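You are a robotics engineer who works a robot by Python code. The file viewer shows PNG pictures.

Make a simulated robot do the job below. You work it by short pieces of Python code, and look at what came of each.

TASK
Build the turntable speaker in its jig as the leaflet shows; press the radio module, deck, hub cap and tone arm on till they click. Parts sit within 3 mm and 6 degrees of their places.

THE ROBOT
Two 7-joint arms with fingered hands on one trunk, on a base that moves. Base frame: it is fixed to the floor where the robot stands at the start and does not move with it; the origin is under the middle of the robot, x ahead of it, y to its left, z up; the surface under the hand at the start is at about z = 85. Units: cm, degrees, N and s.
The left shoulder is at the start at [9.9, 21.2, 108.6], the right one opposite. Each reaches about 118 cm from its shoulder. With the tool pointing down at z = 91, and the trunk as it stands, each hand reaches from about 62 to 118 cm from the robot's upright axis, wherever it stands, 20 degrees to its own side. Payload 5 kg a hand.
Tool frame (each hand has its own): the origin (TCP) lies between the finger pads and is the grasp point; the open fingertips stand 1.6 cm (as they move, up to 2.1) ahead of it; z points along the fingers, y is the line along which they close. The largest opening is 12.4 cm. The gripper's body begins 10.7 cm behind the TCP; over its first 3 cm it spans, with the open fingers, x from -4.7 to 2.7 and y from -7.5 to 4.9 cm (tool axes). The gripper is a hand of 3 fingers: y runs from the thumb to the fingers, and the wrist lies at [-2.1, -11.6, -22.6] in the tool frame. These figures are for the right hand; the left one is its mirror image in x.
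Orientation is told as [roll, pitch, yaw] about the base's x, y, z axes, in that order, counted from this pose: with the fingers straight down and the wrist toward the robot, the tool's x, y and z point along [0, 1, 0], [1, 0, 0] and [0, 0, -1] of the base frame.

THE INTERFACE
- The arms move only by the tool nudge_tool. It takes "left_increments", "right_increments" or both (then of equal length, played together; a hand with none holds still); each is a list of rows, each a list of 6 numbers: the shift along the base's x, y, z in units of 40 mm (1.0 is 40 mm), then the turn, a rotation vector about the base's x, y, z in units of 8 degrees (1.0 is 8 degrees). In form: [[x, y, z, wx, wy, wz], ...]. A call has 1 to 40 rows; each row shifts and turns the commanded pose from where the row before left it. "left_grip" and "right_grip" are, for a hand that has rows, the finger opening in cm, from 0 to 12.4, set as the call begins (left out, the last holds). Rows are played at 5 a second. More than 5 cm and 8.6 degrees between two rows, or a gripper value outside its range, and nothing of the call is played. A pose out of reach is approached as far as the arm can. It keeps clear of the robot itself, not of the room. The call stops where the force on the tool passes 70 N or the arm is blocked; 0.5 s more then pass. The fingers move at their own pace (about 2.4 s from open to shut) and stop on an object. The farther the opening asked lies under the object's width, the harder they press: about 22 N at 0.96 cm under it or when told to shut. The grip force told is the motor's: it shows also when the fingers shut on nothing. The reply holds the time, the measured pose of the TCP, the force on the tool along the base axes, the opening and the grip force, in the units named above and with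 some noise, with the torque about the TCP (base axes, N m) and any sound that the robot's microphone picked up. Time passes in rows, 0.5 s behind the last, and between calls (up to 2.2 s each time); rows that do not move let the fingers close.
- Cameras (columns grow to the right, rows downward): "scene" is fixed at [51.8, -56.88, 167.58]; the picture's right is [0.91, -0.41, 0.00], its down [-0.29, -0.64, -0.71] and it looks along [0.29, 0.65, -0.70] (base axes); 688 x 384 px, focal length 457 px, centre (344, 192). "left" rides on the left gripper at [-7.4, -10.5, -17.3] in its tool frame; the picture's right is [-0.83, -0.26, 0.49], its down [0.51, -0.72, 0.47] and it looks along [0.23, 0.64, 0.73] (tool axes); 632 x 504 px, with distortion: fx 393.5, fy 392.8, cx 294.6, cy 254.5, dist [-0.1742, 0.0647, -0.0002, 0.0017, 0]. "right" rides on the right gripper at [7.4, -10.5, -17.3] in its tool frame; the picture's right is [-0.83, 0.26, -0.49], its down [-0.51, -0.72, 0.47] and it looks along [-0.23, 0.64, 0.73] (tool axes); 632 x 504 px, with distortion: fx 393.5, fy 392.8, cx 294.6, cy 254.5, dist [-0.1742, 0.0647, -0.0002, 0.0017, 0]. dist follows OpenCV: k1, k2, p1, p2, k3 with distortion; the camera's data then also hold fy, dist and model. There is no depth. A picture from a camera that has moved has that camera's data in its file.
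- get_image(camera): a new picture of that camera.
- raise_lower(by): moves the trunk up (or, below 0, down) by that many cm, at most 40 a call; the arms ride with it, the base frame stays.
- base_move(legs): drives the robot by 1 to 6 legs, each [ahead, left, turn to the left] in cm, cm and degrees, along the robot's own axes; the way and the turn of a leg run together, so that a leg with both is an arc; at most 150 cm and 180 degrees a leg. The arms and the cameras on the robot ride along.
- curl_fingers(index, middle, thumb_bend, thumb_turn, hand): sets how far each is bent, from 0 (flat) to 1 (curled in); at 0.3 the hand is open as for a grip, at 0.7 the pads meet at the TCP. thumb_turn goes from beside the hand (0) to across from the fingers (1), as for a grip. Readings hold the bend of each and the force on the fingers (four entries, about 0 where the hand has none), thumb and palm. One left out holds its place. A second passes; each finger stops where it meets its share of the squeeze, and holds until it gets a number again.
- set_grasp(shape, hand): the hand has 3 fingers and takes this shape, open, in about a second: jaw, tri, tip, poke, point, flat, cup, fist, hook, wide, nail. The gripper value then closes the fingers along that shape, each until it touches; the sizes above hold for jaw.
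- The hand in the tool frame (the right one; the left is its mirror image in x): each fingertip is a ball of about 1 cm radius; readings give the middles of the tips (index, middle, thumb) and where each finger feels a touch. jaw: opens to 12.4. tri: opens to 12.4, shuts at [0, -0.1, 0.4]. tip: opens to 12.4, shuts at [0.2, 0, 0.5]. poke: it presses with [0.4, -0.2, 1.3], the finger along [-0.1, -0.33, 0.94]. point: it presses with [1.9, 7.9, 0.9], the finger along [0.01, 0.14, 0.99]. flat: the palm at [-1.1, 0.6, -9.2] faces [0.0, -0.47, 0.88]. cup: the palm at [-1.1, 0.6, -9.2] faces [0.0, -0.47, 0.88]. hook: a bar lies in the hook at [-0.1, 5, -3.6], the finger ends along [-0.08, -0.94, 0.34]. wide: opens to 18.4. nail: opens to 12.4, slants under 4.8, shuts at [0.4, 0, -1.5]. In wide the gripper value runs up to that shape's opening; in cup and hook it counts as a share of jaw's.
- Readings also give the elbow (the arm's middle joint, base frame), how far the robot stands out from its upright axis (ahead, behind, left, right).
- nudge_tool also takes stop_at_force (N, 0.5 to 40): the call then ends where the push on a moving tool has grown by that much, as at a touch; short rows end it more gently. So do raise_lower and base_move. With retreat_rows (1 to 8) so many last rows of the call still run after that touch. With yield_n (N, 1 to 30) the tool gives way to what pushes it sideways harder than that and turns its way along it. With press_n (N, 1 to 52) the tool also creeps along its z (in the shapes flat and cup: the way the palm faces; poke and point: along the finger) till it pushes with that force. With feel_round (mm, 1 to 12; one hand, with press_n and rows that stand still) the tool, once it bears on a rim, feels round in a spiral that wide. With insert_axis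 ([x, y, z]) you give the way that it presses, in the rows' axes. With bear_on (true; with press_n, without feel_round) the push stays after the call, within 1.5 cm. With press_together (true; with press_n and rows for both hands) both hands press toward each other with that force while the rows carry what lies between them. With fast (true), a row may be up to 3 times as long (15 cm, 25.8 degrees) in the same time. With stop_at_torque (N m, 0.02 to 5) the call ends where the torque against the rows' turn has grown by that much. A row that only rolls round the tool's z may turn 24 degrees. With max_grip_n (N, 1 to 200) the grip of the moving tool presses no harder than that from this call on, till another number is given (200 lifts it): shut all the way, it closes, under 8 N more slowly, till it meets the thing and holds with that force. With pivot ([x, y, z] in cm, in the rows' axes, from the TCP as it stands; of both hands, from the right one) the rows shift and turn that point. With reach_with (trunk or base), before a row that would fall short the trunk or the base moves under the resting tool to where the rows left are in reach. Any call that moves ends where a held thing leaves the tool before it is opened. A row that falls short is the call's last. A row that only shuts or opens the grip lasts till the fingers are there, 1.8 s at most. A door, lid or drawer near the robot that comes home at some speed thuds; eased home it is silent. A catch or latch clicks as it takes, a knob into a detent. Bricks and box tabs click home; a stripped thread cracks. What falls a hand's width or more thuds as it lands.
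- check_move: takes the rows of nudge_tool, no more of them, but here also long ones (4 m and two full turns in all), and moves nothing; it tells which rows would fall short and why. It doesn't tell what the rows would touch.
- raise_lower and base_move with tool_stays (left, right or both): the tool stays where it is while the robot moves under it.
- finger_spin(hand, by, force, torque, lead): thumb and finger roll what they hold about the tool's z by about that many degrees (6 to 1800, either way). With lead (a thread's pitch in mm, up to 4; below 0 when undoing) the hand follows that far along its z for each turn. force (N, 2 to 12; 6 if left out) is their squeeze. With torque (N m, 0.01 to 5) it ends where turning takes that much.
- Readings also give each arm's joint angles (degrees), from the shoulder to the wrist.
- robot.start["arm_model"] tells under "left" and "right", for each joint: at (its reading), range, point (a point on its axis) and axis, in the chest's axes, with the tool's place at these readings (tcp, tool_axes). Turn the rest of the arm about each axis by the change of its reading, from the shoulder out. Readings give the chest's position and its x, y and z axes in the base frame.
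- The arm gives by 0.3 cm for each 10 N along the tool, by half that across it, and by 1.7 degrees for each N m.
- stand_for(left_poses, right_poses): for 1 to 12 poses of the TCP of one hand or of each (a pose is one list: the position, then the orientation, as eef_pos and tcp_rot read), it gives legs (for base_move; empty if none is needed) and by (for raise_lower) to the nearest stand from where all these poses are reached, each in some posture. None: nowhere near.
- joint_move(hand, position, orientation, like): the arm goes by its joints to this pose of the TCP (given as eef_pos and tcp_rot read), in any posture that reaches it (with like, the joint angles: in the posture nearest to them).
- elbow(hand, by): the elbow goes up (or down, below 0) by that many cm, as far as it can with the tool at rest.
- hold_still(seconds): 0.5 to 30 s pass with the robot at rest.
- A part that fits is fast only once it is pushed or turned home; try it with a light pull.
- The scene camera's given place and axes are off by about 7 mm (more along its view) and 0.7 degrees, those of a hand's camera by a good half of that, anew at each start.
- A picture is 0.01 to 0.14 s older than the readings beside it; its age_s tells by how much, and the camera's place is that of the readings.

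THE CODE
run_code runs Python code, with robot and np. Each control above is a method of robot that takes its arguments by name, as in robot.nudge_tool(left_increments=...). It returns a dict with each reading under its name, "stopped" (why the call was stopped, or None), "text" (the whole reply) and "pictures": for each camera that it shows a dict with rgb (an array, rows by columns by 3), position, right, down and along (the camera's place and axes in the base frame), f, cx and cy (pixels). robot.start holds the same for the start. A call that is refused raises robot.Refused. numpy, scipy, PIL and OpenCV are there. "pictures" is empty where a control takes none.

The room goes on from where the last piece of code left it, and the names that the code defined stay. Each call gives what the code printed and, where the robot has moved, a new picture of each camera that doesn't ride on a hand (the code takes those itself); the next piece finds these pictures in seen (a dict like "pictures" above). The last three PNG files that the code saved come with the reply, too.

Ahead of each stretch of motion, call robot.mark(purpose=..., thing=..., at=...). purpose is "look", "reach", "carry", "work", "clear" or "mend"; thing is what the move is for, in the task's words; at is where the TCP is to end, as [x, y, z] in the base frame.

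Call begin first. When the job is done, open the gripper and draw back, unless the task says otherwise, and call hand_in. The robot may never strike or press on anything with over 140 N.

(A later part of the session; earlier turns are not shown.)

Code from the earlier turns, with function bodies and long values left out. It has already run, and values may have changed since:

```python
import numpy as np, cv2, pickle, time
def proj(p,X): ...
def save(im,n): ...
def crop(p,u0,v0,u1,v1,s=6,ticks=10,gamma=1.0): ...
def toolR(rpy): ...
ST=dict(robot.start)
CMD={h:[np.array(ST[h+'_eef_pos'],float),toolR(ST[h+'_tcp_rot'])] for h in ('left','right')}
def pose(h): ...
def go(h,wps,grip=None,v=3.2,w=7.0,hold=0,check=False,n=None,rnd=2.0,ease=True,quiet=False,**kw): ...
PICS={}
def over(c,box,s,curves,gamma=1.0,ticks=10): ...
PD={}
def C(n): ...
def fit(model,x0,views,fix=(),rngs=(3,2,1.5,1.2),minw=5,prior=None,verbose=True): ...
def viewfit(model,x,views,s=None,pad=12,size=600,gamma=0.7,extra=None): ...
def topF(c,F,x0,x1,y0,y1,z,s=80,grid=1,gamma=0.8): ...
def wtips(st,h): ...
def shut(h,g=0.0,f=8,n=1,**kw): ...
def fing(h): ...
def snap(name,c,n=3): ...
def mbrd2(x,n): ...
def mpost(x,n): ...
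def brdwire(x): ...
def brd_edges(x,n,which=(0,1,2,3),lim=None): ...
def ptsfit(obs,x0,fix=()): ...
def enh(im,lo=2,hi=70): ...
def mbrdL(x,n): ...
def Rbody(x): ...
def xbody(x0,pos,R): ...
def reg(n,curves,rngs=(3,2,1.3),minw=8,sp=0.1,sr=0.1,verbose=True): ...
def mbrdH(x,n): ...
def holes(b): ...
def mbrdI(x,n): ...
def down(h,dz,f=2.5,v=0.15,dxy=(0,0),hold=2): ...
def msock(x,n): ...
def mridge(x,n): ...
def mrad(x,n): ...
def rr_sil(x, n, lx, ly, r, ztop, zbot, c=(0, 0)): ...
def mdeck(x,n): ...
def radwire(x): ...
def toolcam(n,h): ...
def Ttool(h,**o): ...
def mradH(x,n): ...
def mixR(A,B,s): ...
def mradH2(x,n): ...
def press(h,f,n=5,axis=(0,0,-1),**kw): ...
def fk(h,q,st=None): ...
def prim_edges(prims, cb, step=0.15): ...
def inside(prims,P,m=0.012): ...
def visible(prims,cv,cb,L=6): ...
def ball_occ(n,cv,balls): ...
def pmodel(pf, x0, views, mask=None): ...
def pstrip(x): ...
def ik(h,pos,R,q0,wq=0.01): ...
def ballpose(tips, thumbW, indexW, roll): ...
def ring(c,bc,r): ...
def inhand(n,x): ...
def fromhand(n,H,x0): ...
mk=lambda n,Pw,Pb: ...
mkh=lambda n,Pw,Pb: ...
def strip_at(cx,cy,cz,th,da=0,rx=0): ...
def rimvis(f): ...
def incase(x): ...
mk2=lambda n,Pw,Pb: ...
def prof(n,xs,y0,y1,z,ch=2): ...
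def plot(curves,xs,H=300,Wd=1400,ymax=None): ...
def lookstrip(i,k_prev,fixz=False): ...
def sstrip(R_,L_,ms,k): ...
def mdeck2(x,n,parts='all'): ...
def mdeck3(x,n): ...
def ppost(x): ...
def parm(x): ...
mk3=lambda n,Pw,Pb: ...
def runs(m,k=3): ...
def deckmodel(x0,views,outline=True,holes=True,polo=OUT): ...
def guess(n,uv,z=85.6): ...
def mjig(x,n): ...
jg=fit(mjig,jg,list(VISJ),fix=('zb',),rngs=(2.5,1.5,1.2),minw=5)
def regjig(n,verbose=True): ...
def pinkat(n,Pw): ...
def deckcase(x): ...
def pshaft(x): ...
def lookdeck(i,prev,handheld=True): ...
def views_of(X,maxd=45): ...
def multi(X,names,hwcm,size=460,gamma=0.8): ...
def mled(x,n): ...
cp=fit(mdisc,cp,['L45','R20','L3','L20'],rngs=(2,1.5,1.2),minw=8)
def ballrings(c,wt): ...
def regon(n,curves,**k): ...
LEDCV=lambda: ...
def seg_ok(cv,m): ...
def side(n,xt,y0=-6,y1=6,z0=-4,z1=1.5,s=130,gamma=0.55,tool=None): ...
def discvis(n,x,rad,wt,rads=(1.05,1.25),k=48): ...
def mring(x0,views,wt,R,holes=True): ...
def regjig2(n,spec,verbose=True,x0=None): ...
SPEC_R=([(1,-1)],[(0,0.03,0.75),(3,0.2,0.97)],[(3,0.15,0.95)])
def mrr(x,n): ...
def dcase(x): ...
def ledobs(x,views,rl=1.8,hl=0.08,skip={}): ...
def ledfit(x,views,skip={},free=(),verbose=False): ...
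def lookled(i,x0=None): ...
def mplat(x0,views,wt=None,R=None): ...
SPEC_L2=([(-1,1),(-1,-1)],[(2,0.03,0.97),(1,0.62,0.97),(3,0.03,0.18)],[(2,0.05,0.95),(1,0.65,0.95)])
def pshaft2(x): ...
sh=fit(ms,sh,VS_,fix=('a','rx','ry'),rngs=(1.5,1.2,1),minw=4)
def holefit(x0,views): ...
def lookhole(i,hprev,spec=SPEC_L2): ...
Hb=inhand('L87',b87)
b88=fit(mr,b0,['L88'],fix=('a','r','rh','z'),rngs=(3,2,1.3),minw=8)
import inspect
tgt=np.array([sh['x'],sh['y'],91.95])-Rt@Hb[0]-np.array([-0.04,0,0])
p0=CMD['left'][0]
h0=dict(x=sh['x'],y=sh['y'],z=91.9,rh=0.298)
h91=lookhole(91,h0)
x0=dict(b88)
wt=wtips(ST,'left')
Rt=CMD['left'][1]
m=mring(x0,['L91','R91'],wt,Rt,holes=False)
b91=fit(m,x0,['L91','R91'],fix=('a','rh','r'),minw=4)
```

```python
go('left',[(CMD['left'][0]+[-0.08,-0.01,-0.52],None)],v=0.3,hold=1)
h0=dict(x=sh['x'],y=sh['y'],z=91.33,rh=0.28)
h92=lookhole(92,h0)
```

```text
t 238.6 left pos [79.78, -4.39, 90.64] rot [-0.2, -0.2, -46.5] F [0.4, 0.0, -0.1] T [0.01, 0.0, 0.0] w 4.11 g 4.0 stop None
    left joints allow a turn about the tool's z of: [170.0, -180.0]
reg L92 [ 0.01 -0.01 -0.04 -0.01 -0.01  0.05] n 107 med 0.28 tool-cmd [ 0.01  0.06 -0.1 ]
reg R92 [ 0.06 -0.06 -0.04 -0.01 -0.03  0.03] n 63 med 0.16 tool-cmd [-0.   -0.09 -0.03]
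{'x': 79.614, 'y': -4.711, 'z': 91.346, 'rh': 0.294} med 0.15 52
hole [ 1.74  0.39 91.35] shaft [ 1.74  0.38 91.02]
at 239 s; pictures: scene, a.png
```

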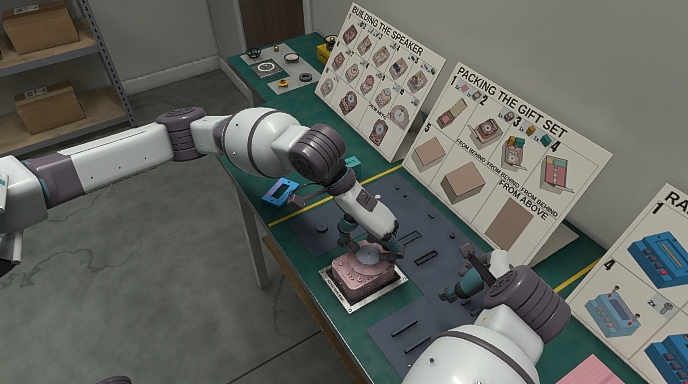

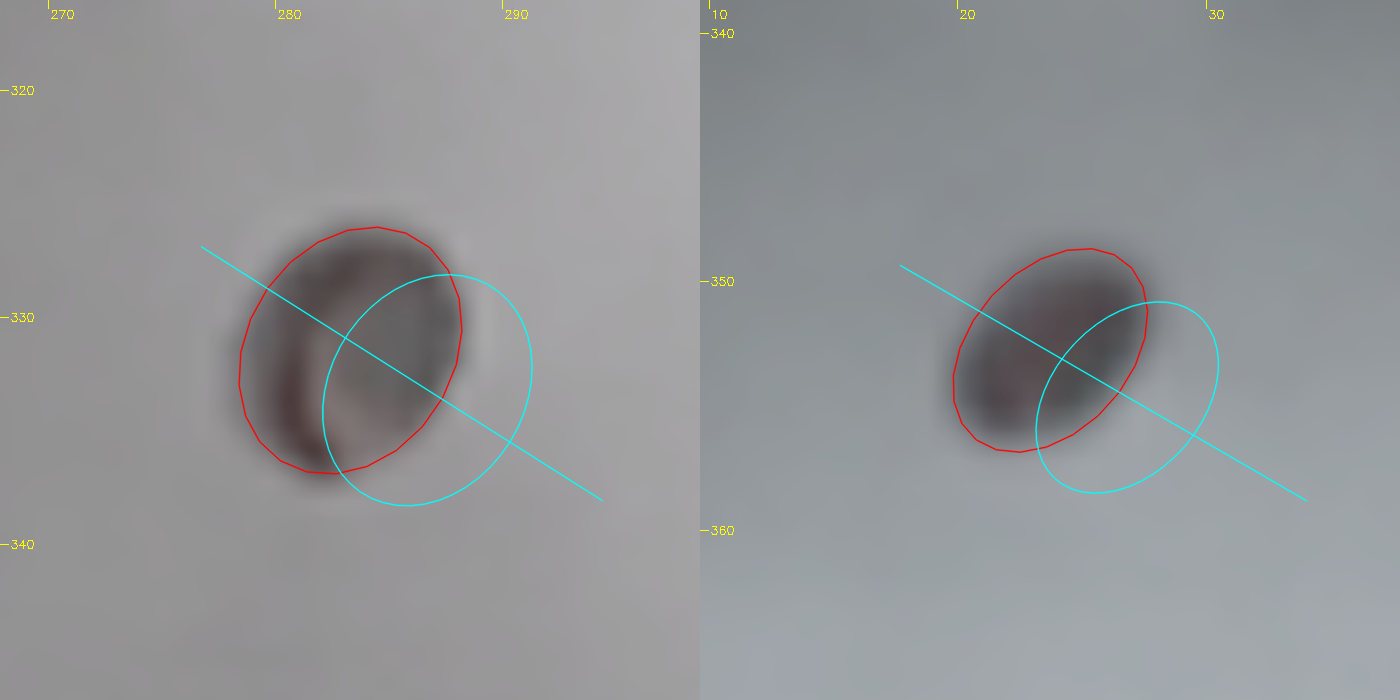

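```python
r=down('left',0.55,f=2.5,v=0.1,dxy=(0,-0.01),hold=2); fing('left')
h0=dict(x=sh['x'],y=sh['y'],z=90.9,rh=0.29)
snap('L93','left'); snap('R93','right'); regjig2('L93',SPEC_L2,x0=np.zeros(6)); regjig2('R93',SPEC_R,x0=PD['R76'])
save(np.hstack([crop(PICS['L93'],230,275,350,395,6,gamma=0.7),crop(PICS['R93'],0,300,120,420,6,gamma=0.7)]),'a.png')
```

```text
t 240.5 left pos [79.74, -4.46, 89.9] rot [-0.1, -0.3, -46.5] F [-1.3, -0.1, 0.7] T [-0.04, -0.02, 0.01] w 4.12 g 4.2 stop None
    left joints allow a turn about the tool's z of: [170.0, -160.0]
   went down 0.91 by cmd; 0.74 by readings
   tips [[-0.38, 3.08, -1.53], [1.25, -0.39, -6.57], [-0.25, -3.24, -1.56]] ff [11.8, 0.0, 0.0, 0.1, 10.8, 0.0] world [[81.58, -6.95, 91.45], [80.36, -3.28, 96.47], [77.32, -2.27, 91.44]]
reg L93 [ 0.05 -0.12  0.24 -0.07  0.01  0.09] n 105 med 0.36 tool-cmd [ 0.01  0.02 -0.06]
reg R93 [ 0.16  0.07  0.04  0.01 -0.04  0.01] n 62 med 0.13 tool-cmd [-0.03 -0.17  0.11]
at 240 s; pictures: scene, a.png
```

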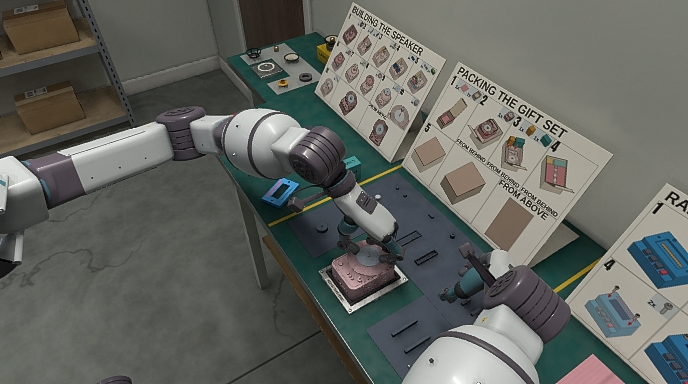

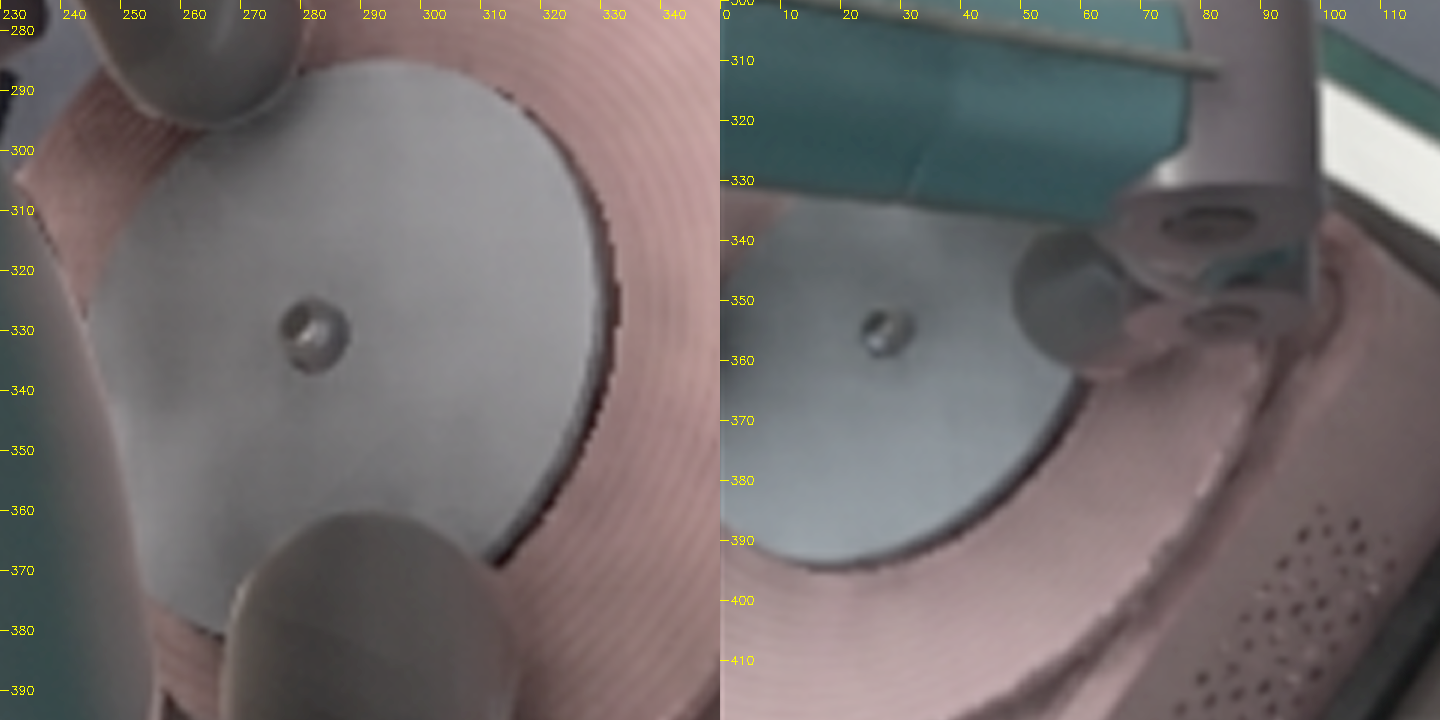

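```python
p0=CMD['left'][0].copy()
robot.mark(purpose='clear',thing='label',at=[float(v) for v in p0+[0,0,1.6]])
go('left',[(p0+[0,0,0.15],None)],grip=4.9,n=2,ease=False,hold=1); fing('left')
snap('L94','left'); snap('R94','right')
save(np.hstack([crop(PICS['L94'],230,275,350,395,6,gamma=0.7),crop(PICS['R94'],0,300,120,420,6,gamma=0.7)]),'a.png')
```

```text
t 241.8 left pos [79.73, -4.54, 90.25] rot [-0.2, -0.3, -46.5] F [-0.6, 0.3, 1.4] T [-0.01, 0.03, 0.0] w 4.9 g 0.0 stop None
    left joints allow a turn about the tool's z of: [170.0, -160.0]
   tips [[-0.31, 3.43, -1.4], [1.25, -0.39, -6.57], [-0.32, -3.58, -1.56]] ff [0.7, 0.0, 0.0, 0.0, 0.4, 0.0] world [[81.86, -7.23, 91.67], [80.36, -3.36, 96.81], [77.03, -2.15, 91.79]]
at 242 s; pictures: scene, a.png
```

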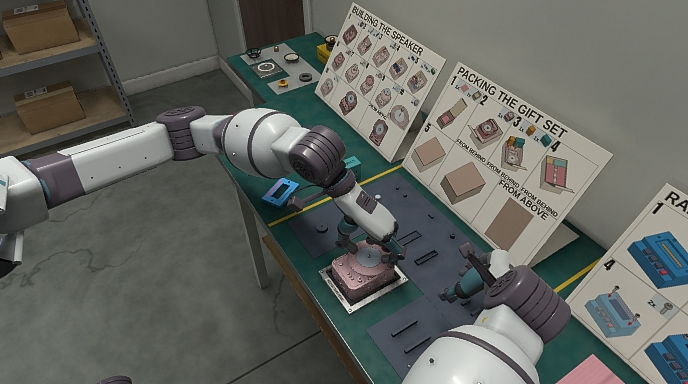

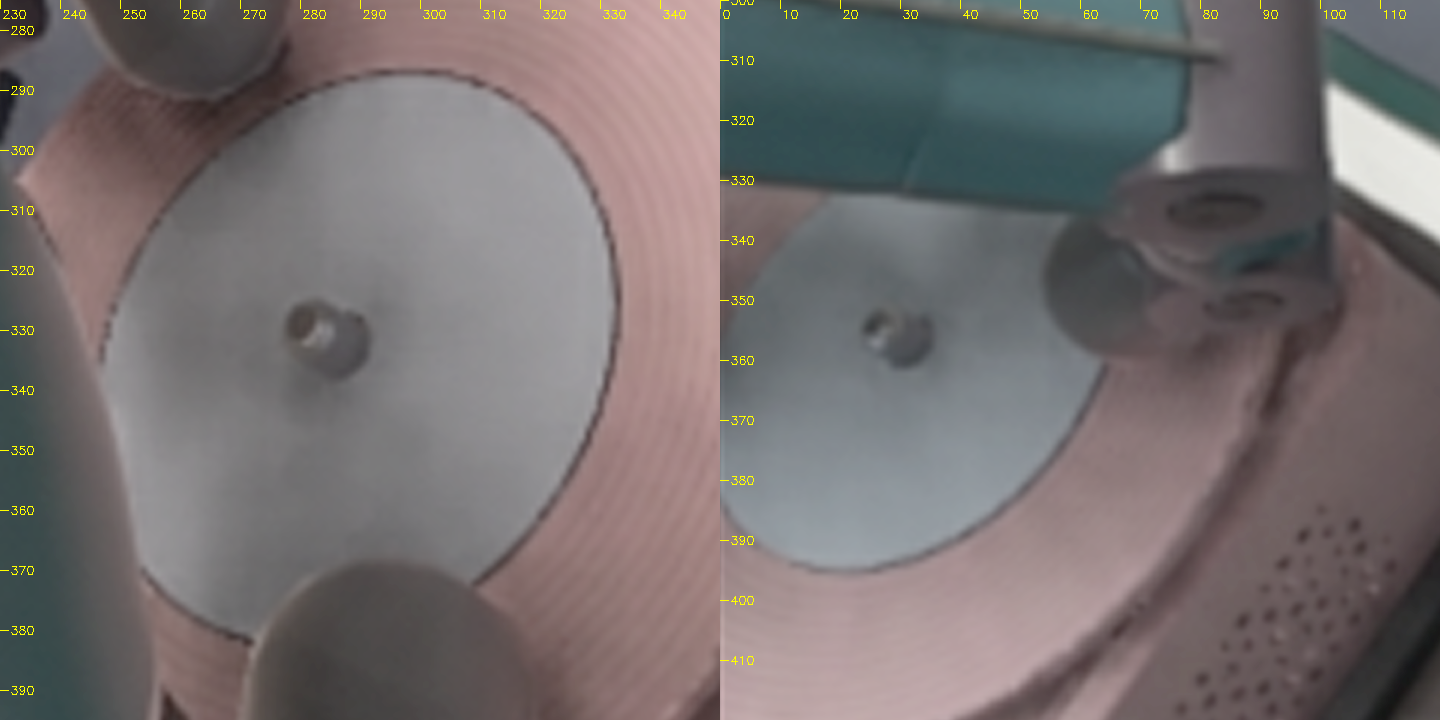

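```python
print(cp)
vs=views_of((91.46,14.34,85.9)) if 'views_of' in globals() else None
print(vs)
```

```text
{'x': np.float64(91.45922527159541), 'y': np.float64(14.33984438488591), 'z': np.float64(85.93207202941794), 'r': np.float64(0.6918354557247002)}
[(17.3, 'L21', [86.0, 17.0, 102.0]), (19.3, 'L26', [92.0, 26.0, 102.0]), (30.8, 'L3', [87.0, 16.0, 116.0])]
at 242 s; pictures: none, as the robot has not moved
```

```python
X=np.array([91.46,14.34,85.6])
names=[n for n in PICS if n[0]=='L' and n[1:].isdigit() and int(n[1:])>=84 and int(n[1:])<=89]
print(names,[ (n,proj(C(n),np.array([X]))[0].round(0),C(n)['position'].round(1)) for n in names])
save(np.vstack([multi(X,['L21','L26','L3'],1.6),multi(X,names[:3],1.6)]),'a.png')
save(topF(C('R93'),(0,0,0),84,100,4,22,85.15,s=50),'b.png')
save(topF(C('L3'),(0,0,0),84,100,4,22,85.15,s=50),'c.png')
```

```text
['L84', 'L85', 'L86', 'L87', 'L88', 'L89'] [('L84', array([109., 552.]), array([ 66.9,  -2.7, 108.2])), ('L85', array([262., 316.]), array([ 74.2,  18.1, 105.7])), ('L86', array([235., 300.]), array([ 74.5,  18. , 102.6])), ('L87', array([233., 299.]), array([ 74.4,  18. , 102.5])), ('L88', array([249., 309.]), array([ 74.4,  18. , 104.1])), ('L89', array([250., 311.]), array([ 74.4,  17.9, 104.2]))]
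at 242 s; pictures: a.png, b.png, c.png
```

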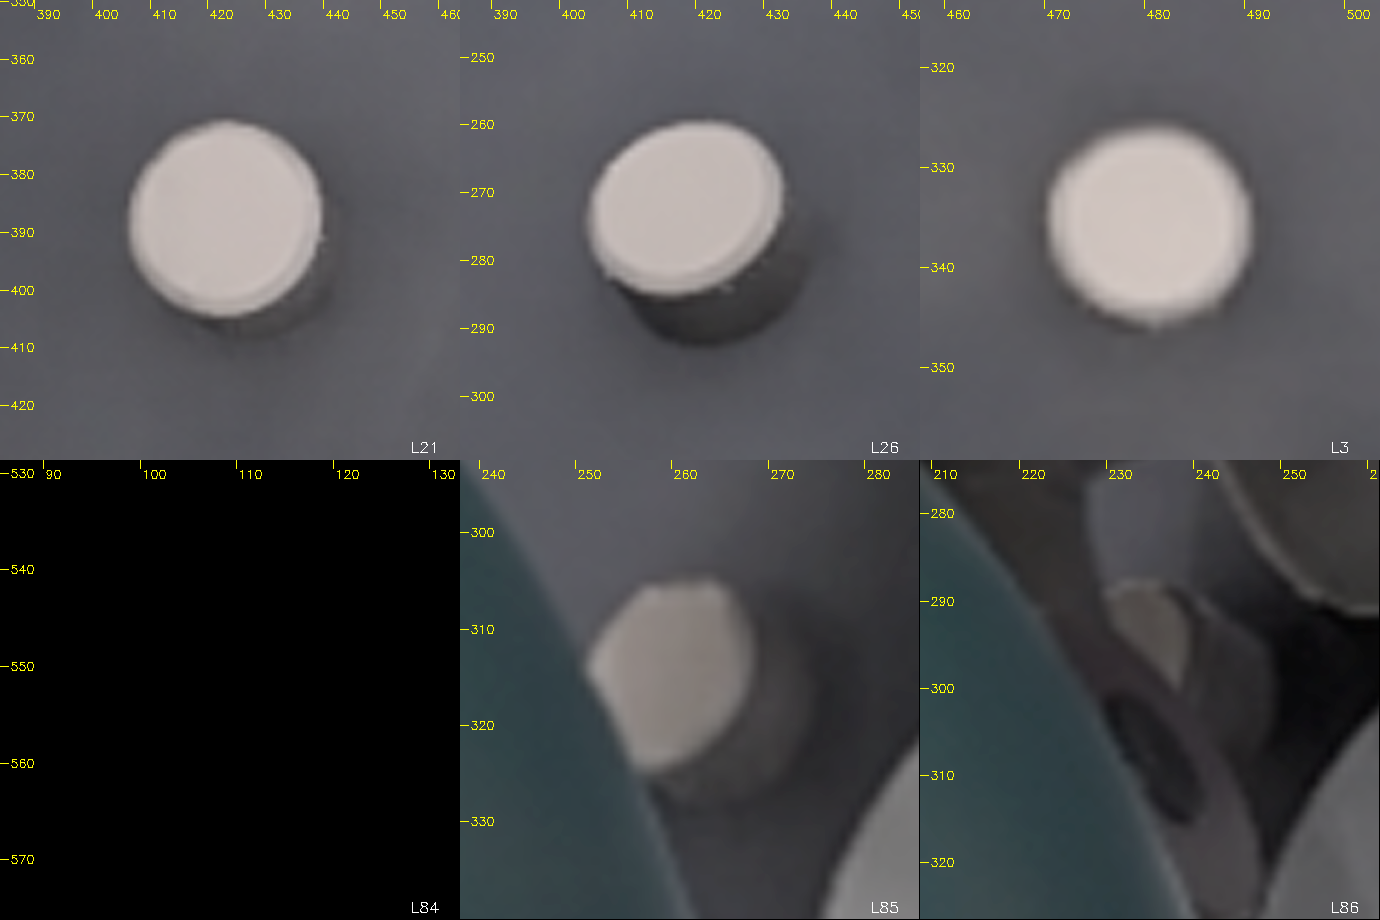

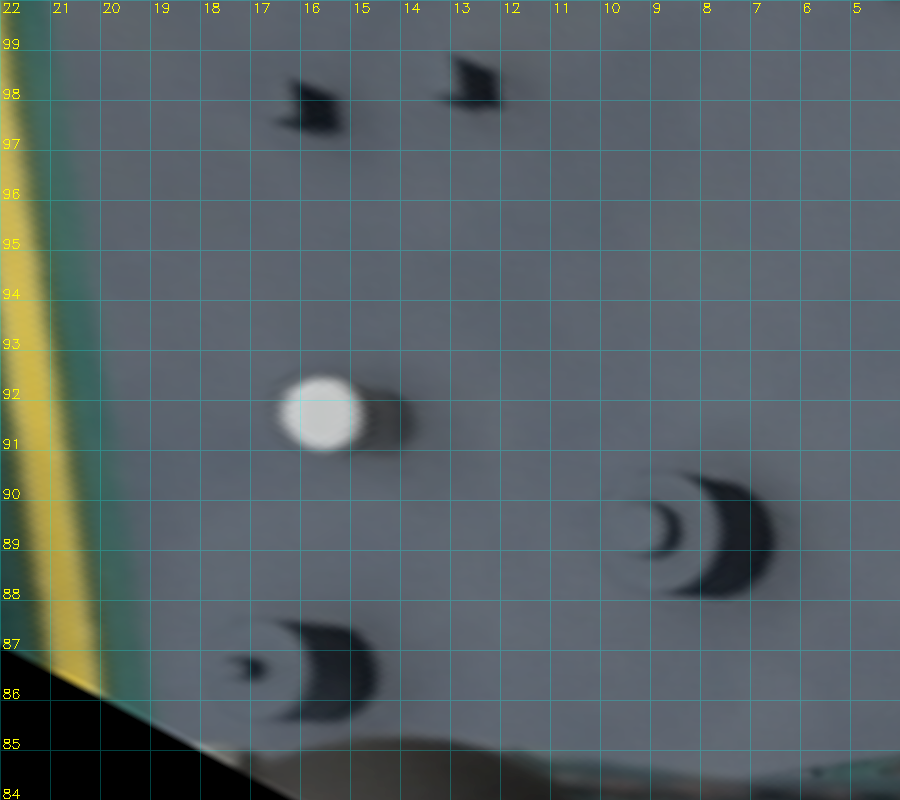

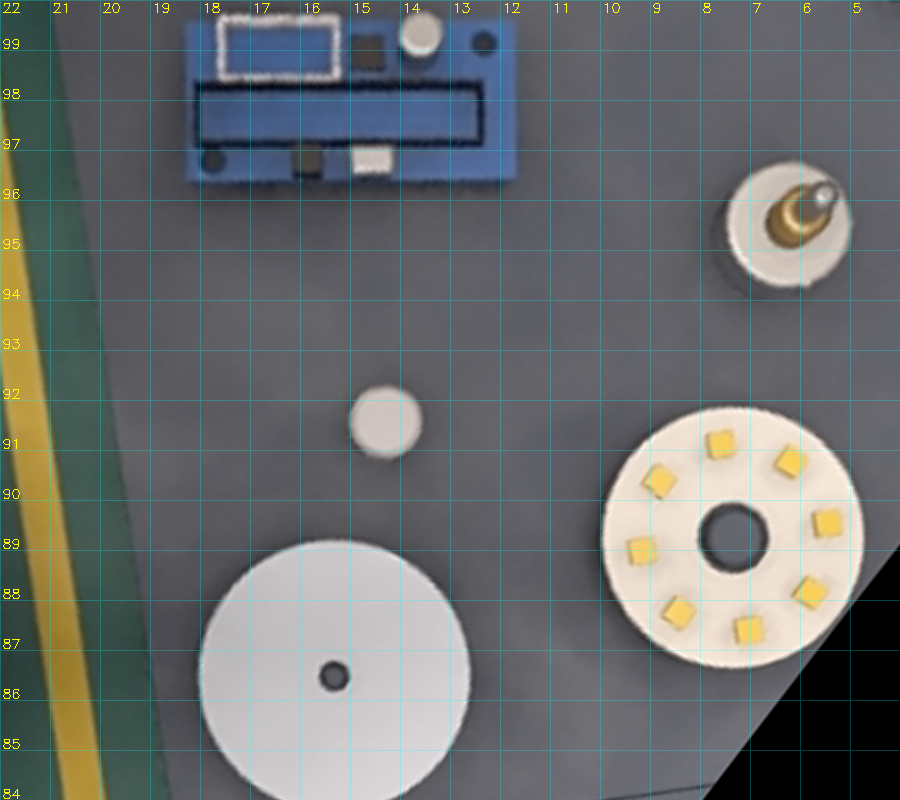

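```python
def pcap(x): return [('cyl',0,0,x['r'],-x['h'],0,12)]
c0=dict(x=91.46,y=14.34,z=85.93,a=0,rx=0,ry=0,r=0.69,h=0.78)
vw=['L21','L26','L3','R93']
m=pmodel(pcap,c0,vw)
c1=fit(m,c0,vw,fix=('a','rx','ry'),minw=3)
save(viewfit(m,c1,vw,size=400,pad=6),'a.png')
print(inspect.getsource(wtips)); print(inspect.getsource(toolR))
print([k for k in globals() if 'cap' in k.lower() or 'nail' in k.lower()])
```

```text
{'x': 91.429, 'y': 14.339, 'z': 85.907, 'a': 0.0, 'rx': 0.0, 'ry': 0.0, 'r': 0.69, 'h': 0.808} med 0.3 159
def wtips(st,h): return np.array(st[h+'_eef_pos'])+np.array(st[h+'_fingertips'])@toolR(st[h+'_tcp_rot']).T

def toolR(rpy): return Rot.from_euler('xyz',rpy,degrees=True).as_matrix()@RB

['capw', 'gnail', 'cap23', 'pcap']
at 242 s; pictures: a.png
```

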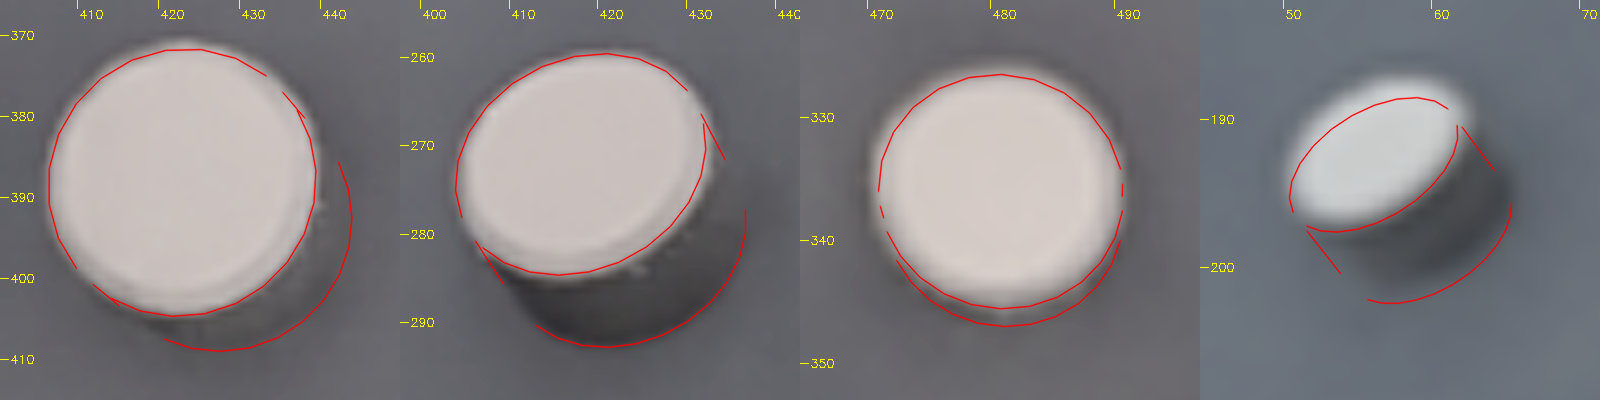

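```python
p0=CMD['left'][0].copy()
go('left',[(p0+[0,0,1.5],None)],v=0.8,quiet=True)
Rt=CMD['left'][1]
pc=np.array([91.44,14.34,0])-Rt@np.array([-0.35,0,0])-np.array([-0.02,0.1,0]); pc[2]=86.6
print(pc)
robot.mark(purpose='reach',thing='hub cap',at=[float(pc[0]),float(pc[1]),85.3])
go('left',[(p0+[0.8,1.5,3.0],None),((86.5,7.5,92.8),None),(pc+[-0.3,-0.5,2.2],None),(pc,None)],grip=2.0,v=2.8,rnd=1.5,hold=1); fing('left')
snap('L95','left'); snap('R95','right')
save(PICS['L95']['rgb'],'a.png'); save(PICS['R95']['rgb'],'b.png')
save(np.hstack([crop(PICS['L95'],240,280,340,380,7,gamma=0.7),crop(PICS['R95'],10,140,110,240,7,gamma=0.7)]),'c.png')
```

```text
[91.71 14.48 86.6 ]
t 245.7 left pos [91.65, 14.69, 86.39] rot [-0.2, -0.2, -46.5] F [-0.1, -0.4, 0.1] T [0.0, 0.01, 0.02] w 2.03 g 0.0 stop None
    left joints allow a turn about the tool's z of: [90.0, -190.0]
   tips [[-0.49, 1.95, -1.38], [1.26, -0.38, -5.7], [-0.27, -2.09, -1.64]] ff [0.1, 0.0, 0.0, 0.0, 0.0, 0.0] world [[92.64, 12.95, 87.78], [92.3, 15.86, 92.08], [90.02, 16.03, 88.02]]
at 246 s; pictures: scene, a.png, b.png, c.png
```

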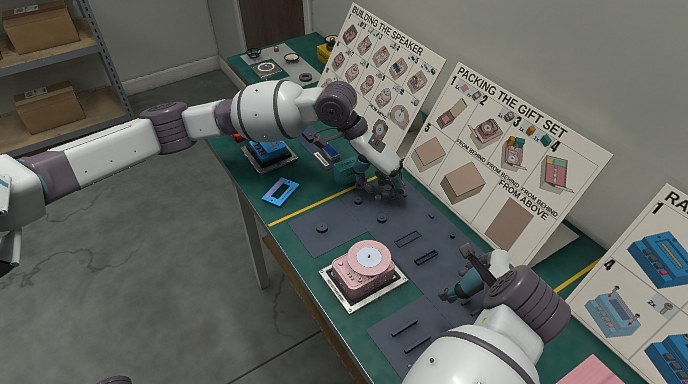

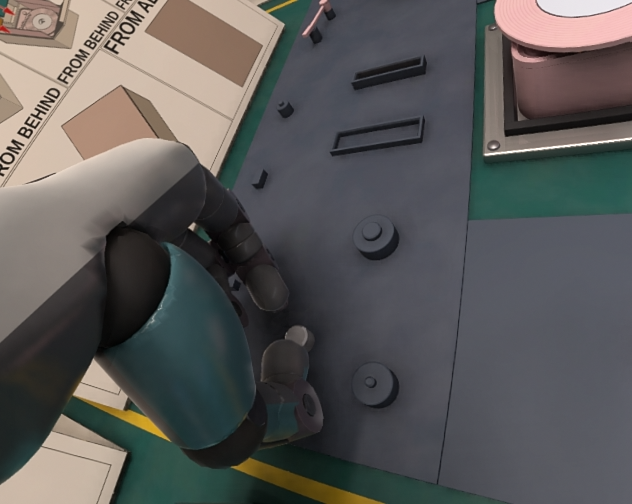

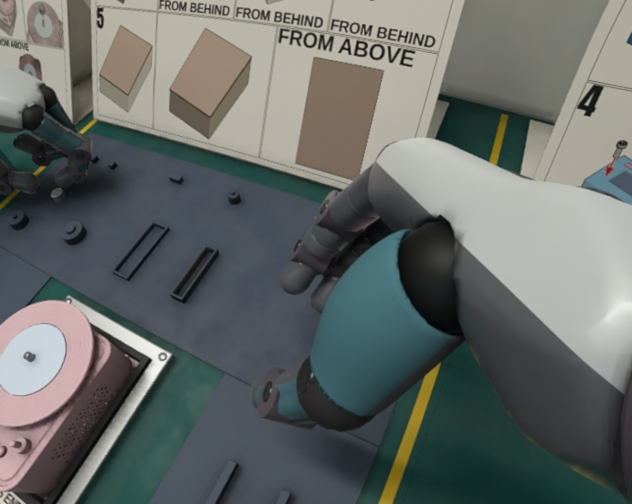

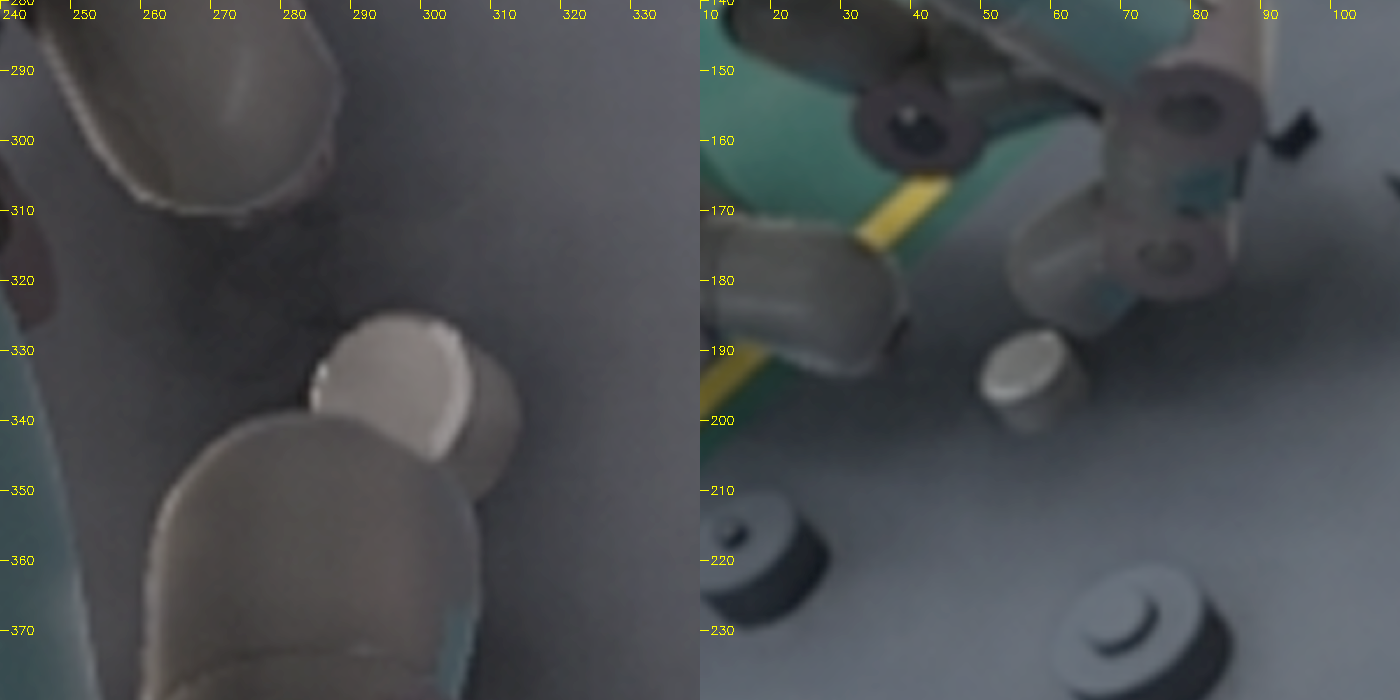

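```python
SPEC_L3=([(1,1)],[(0,0.80,0.97),(1,0.03,0.5)],[])
regjig2('L95',SPEC_L3,x0=np.zeros(6))
t,Rt=C('L95')['tool']; print('tool',t,'read',pose('left')[0],'cmd',CMD['left'][0])
tips=np.array(ST['left_fingertips'])
def capmask(n,Pw,cv):
    t,Rt=C('L%s'%n[1:])['tool']; w=t+np.array(PICS[n]['st']['left_fingertips'])@Rt.T
    return ~ball_occ(n,Pw,[(w[0],1.02),(w[2],1.25),(w[2]+Rt@[0,-1,-0.2],1.25),(w[0]+Rt@[0,0.9,-0.2],1.05)])
c0=dict(c1); m=pmodel(pcap,c0,['L95'],capmask)
c95=fit(m,c0,['L95'],fix=('a','rx','ry','z','r','h'),minw=3)
save(viewfit(m,c95,['L95'],size=700,pad=8),'a.png')
print(inhand('L95',c95)[0])
cv=[i[0] for i in mjig(jg,'L95')]
save(over(C('L95'),np.array([440,0,632,190]),5,[(k,(255,0,0)) for k in cv]),'b.png')
```

```text
reg L95 [-0.02 -0.   -0.02  0.   -0.01 -0.01] n 39 med 0.32 tool-cmd [-0.03  0.09 -0.09]
tool [91.69 14.57 86.51] read [91.65 14.69 86.39] cmd [91.71 14.48 86.6 ]
{'x': 91.507, 'y': 14.271, 'z': 85.907, 'a': 0.0, 'rx': 0.0, 'ry': 0.0, 'r': 0.69, 'h': 0.808} med 0.07 26
[-0.34  0.09  0.61]
at 246 s; pictures: a.png, b.png
```

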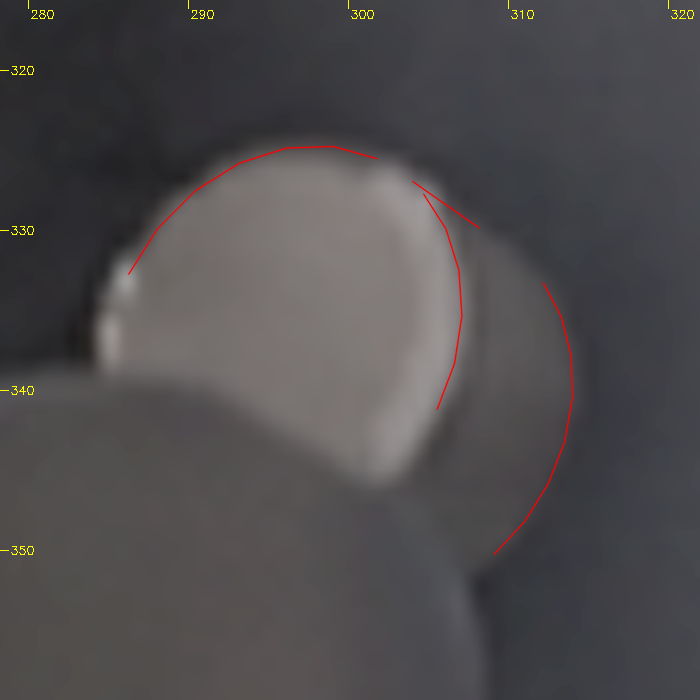

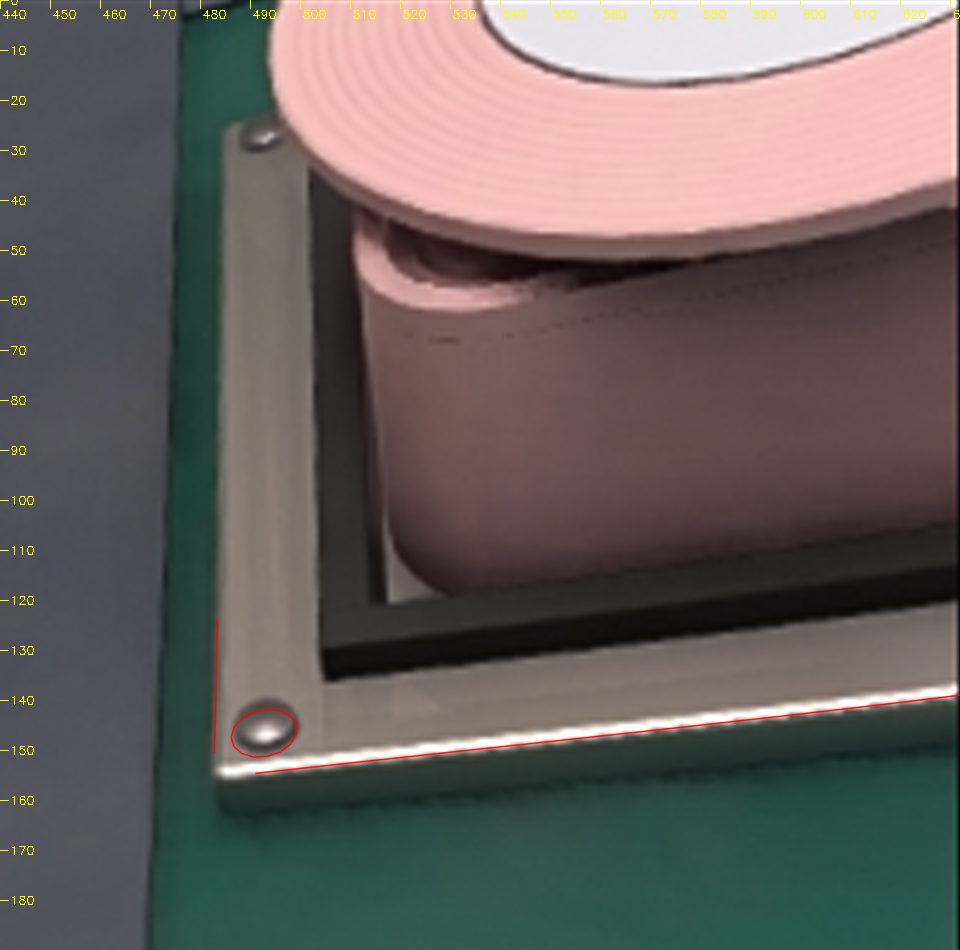

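```python
Rt=CMD['left'][1]; d=Rt@np.array([0,0.09,0])
go('left',[(CMD['left'][0]+d+[0,0,-1.48],None)],v=0.4,stop_at_force=3.0,hold=1); fing('left')
snap('L96','left'); snap('R96','right')
save(np.hstack([crop(PICS['L96'],240,280,340,380,7,gamma=0.7),crop(PICS['R96'],10,140,110,240,7,gamma=0.7)]),'a.png')
regjig2('L96',SPEC_L3,x0=np.zeros(6))
m=pmodel(pcap,c95,['L96'],capmask)
c96=fit(m,c95,['L96'],fix=('a','rx','ry','z','r','h'),minw=3); print(inhand('L96',c96)[0])
```

```text
t 247.4 left pos [91.67, 14.62, 84.96] rot [-0.2, -0.2, -46.5] F [0.2, 0.5, 0.0] T [-0.02, 0.04, 0.05] w 2.03 g 0.0 stop None
    left joints allow a turn about the tool's z of: [90.0, -190.0]
   tips [[-0.49, 1.95, -1.38], [1.26, -0.38, -5.7], [-0.27, -2.09, -1.64]] ff [0.0, 0.0, 0.0, 0.1, 0.1, 0.1] world [[92.66, 12.88, 86.35], [92.32, 15.79, 90.65], [90.04, 15.96, 86.59]]
reg L96 [-0.01  0.03 -0.04  0.01 -0.01 -0.01] n 38 med 0.26 tool-cmd [-0.04  0.11 -0.1 ]
{'x': 91.502, 'y': 14.283, 'z': 85.907, 'a': 0.0, 'rx': 0.0, 'ry': 0.0, 'r': 0.69, 'h': 0.808} med 0.17 29
[-0.34  0.02 -0.89]
at 247 s; pictures: scene, a.png
```

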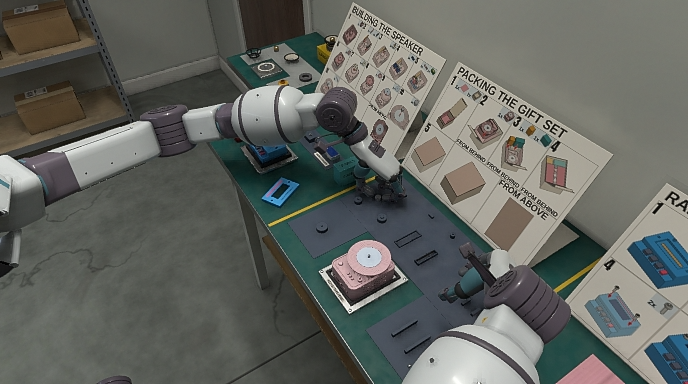

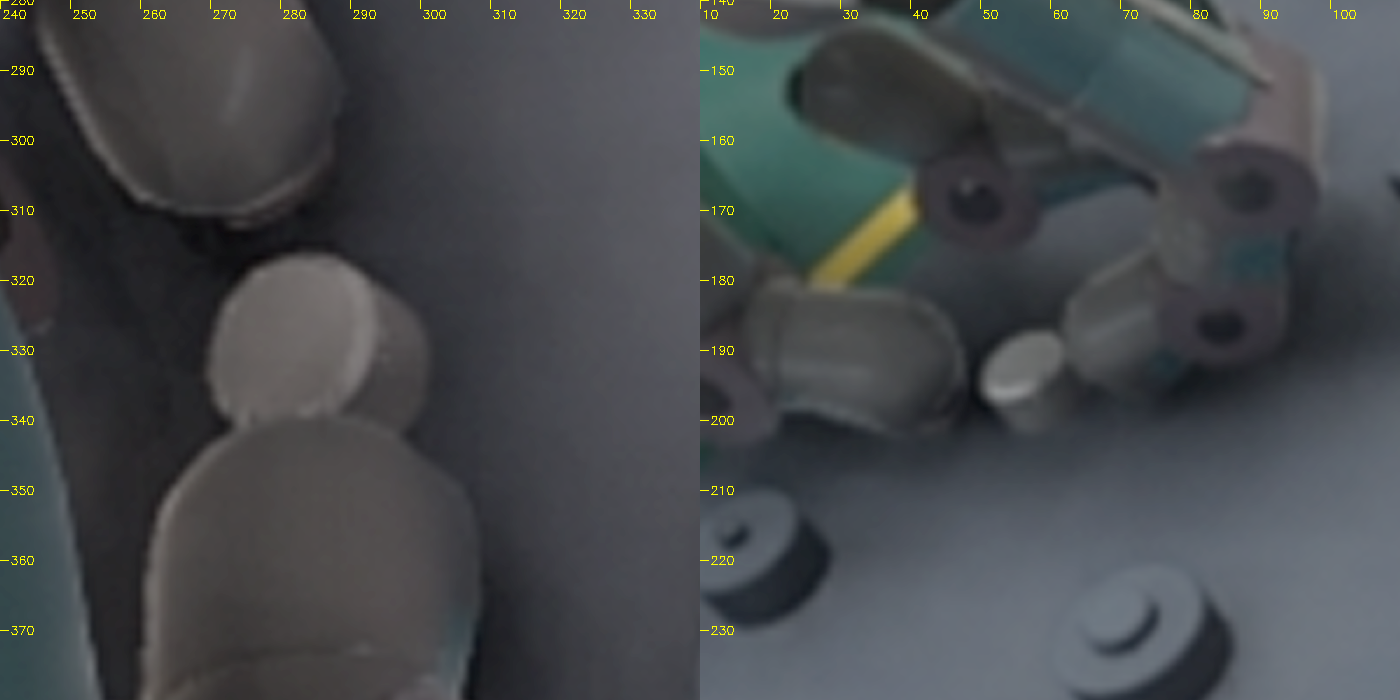

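```python
shut('left',0.0,5)
snap('L97','left'); snap('R97','right')
save(np.hstack([crop(PICS['L97'],240,280,340,380,7,gamma=0.7),crop(PICS['R97'],10,140,110,240,7,gamma=0.7)]),'a.png')
```

```text
t 248.6 left pos [91.67, 14.61, 84.97] rot [-0.2, -0.2, -46.5] F [-0.1, 0.3, 0.3] T [0.0, -0.02, 0.01] w 0.85 g 4.9 stop None
    left joints allow a turn about the tool's z of: [90.0, -190.0]
   tips [[-0.59, 1.14, -1.53], [1.31, -0.42, -6.04], [-0.26, -1.62, -1.68]] ff [2.2, 0.0, 0.0, 0.0, 2.5, 0.0] world [[92.03, 13.38, 86.51], [92.33, 15.85, 91.0], [90.37, 15.61, 86.65]]
at 249 s; pictures: scene, a.png
```

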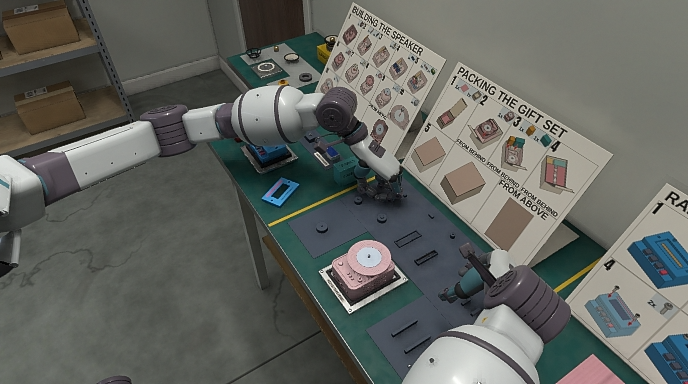

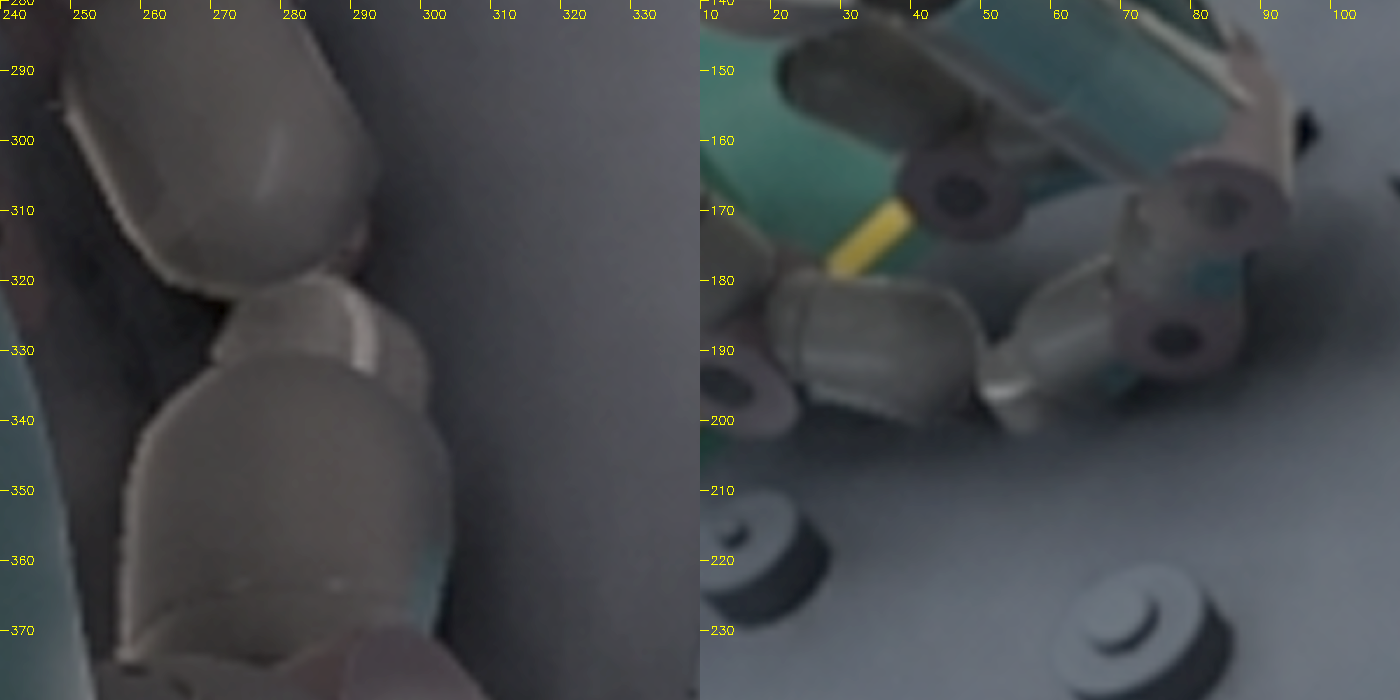

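```python
regjig2('L97',SPEC_L3,x0=np.zeros(6))
m=pmodel(pcap,c96,['L97'],capmask)
c97=fit(m,c96,['L97'],fix=('a','rx','ry','z','r','h'),minw=3); print(inhand('L97',c97)[0])
im1=viewfit(m,c97,['L97'],size=700,pad=10)
robot.mark(purpose='carry',thing='hub cap',at=[79.7,-4.4,90.4])
go('left',[(CMD['left'][0]+[0,0,1.3],None)],v=0.5,hold=1); fing('left')
snap('L98','left'); snap('R98','right')
save(np.hstack([crop(PICS['L98'],240,280,340,380,7,gamma=0.7),crop(PICS['R98'],10,140,110,240,7,gamma=0.7)]),'a.png'); save(im1,'b.png')
```

```text
reg L97 [-0.01  0.01 -0.03  0.01 -0.01 -0.02] n 39 med 0.26 tool-cmd [-0.04  0.08 -0.08]
{'x': 91.449, 'y': 14.396, 'z': 85.907, 'a': 0.0, 'rx': 0.0, 'ry': 0.0, 'r': 0.69, 'h': 0.808} med 0.15 14
[-0.28 -0.12 -0.87]
t 249.9 left pos [91.79, 14.46, 86.04] rot [-0.2, -0.2, -46.5] F [0.6, 0.0, 0.5] T [0.03, 0.0, 0.02] w 0.64 g 3.5 stop None
    left joints allow a turn about the tool's z of: [90.0, -190.0]
   tips [[-0.64, 1.12, -1.36], [1.33, -0.33, -6.43], [-0.15, -1.57, -1.59]] ff [2.1, 0.0, 0.0, 0.0, 2.1, 0.0] world [[92.1, 13.21, 87.41], [92.53, 15.65, 92.46], [90.6, 15.5, 87.63]]
at 250 s; pictures: scene, a.png, b.png
```

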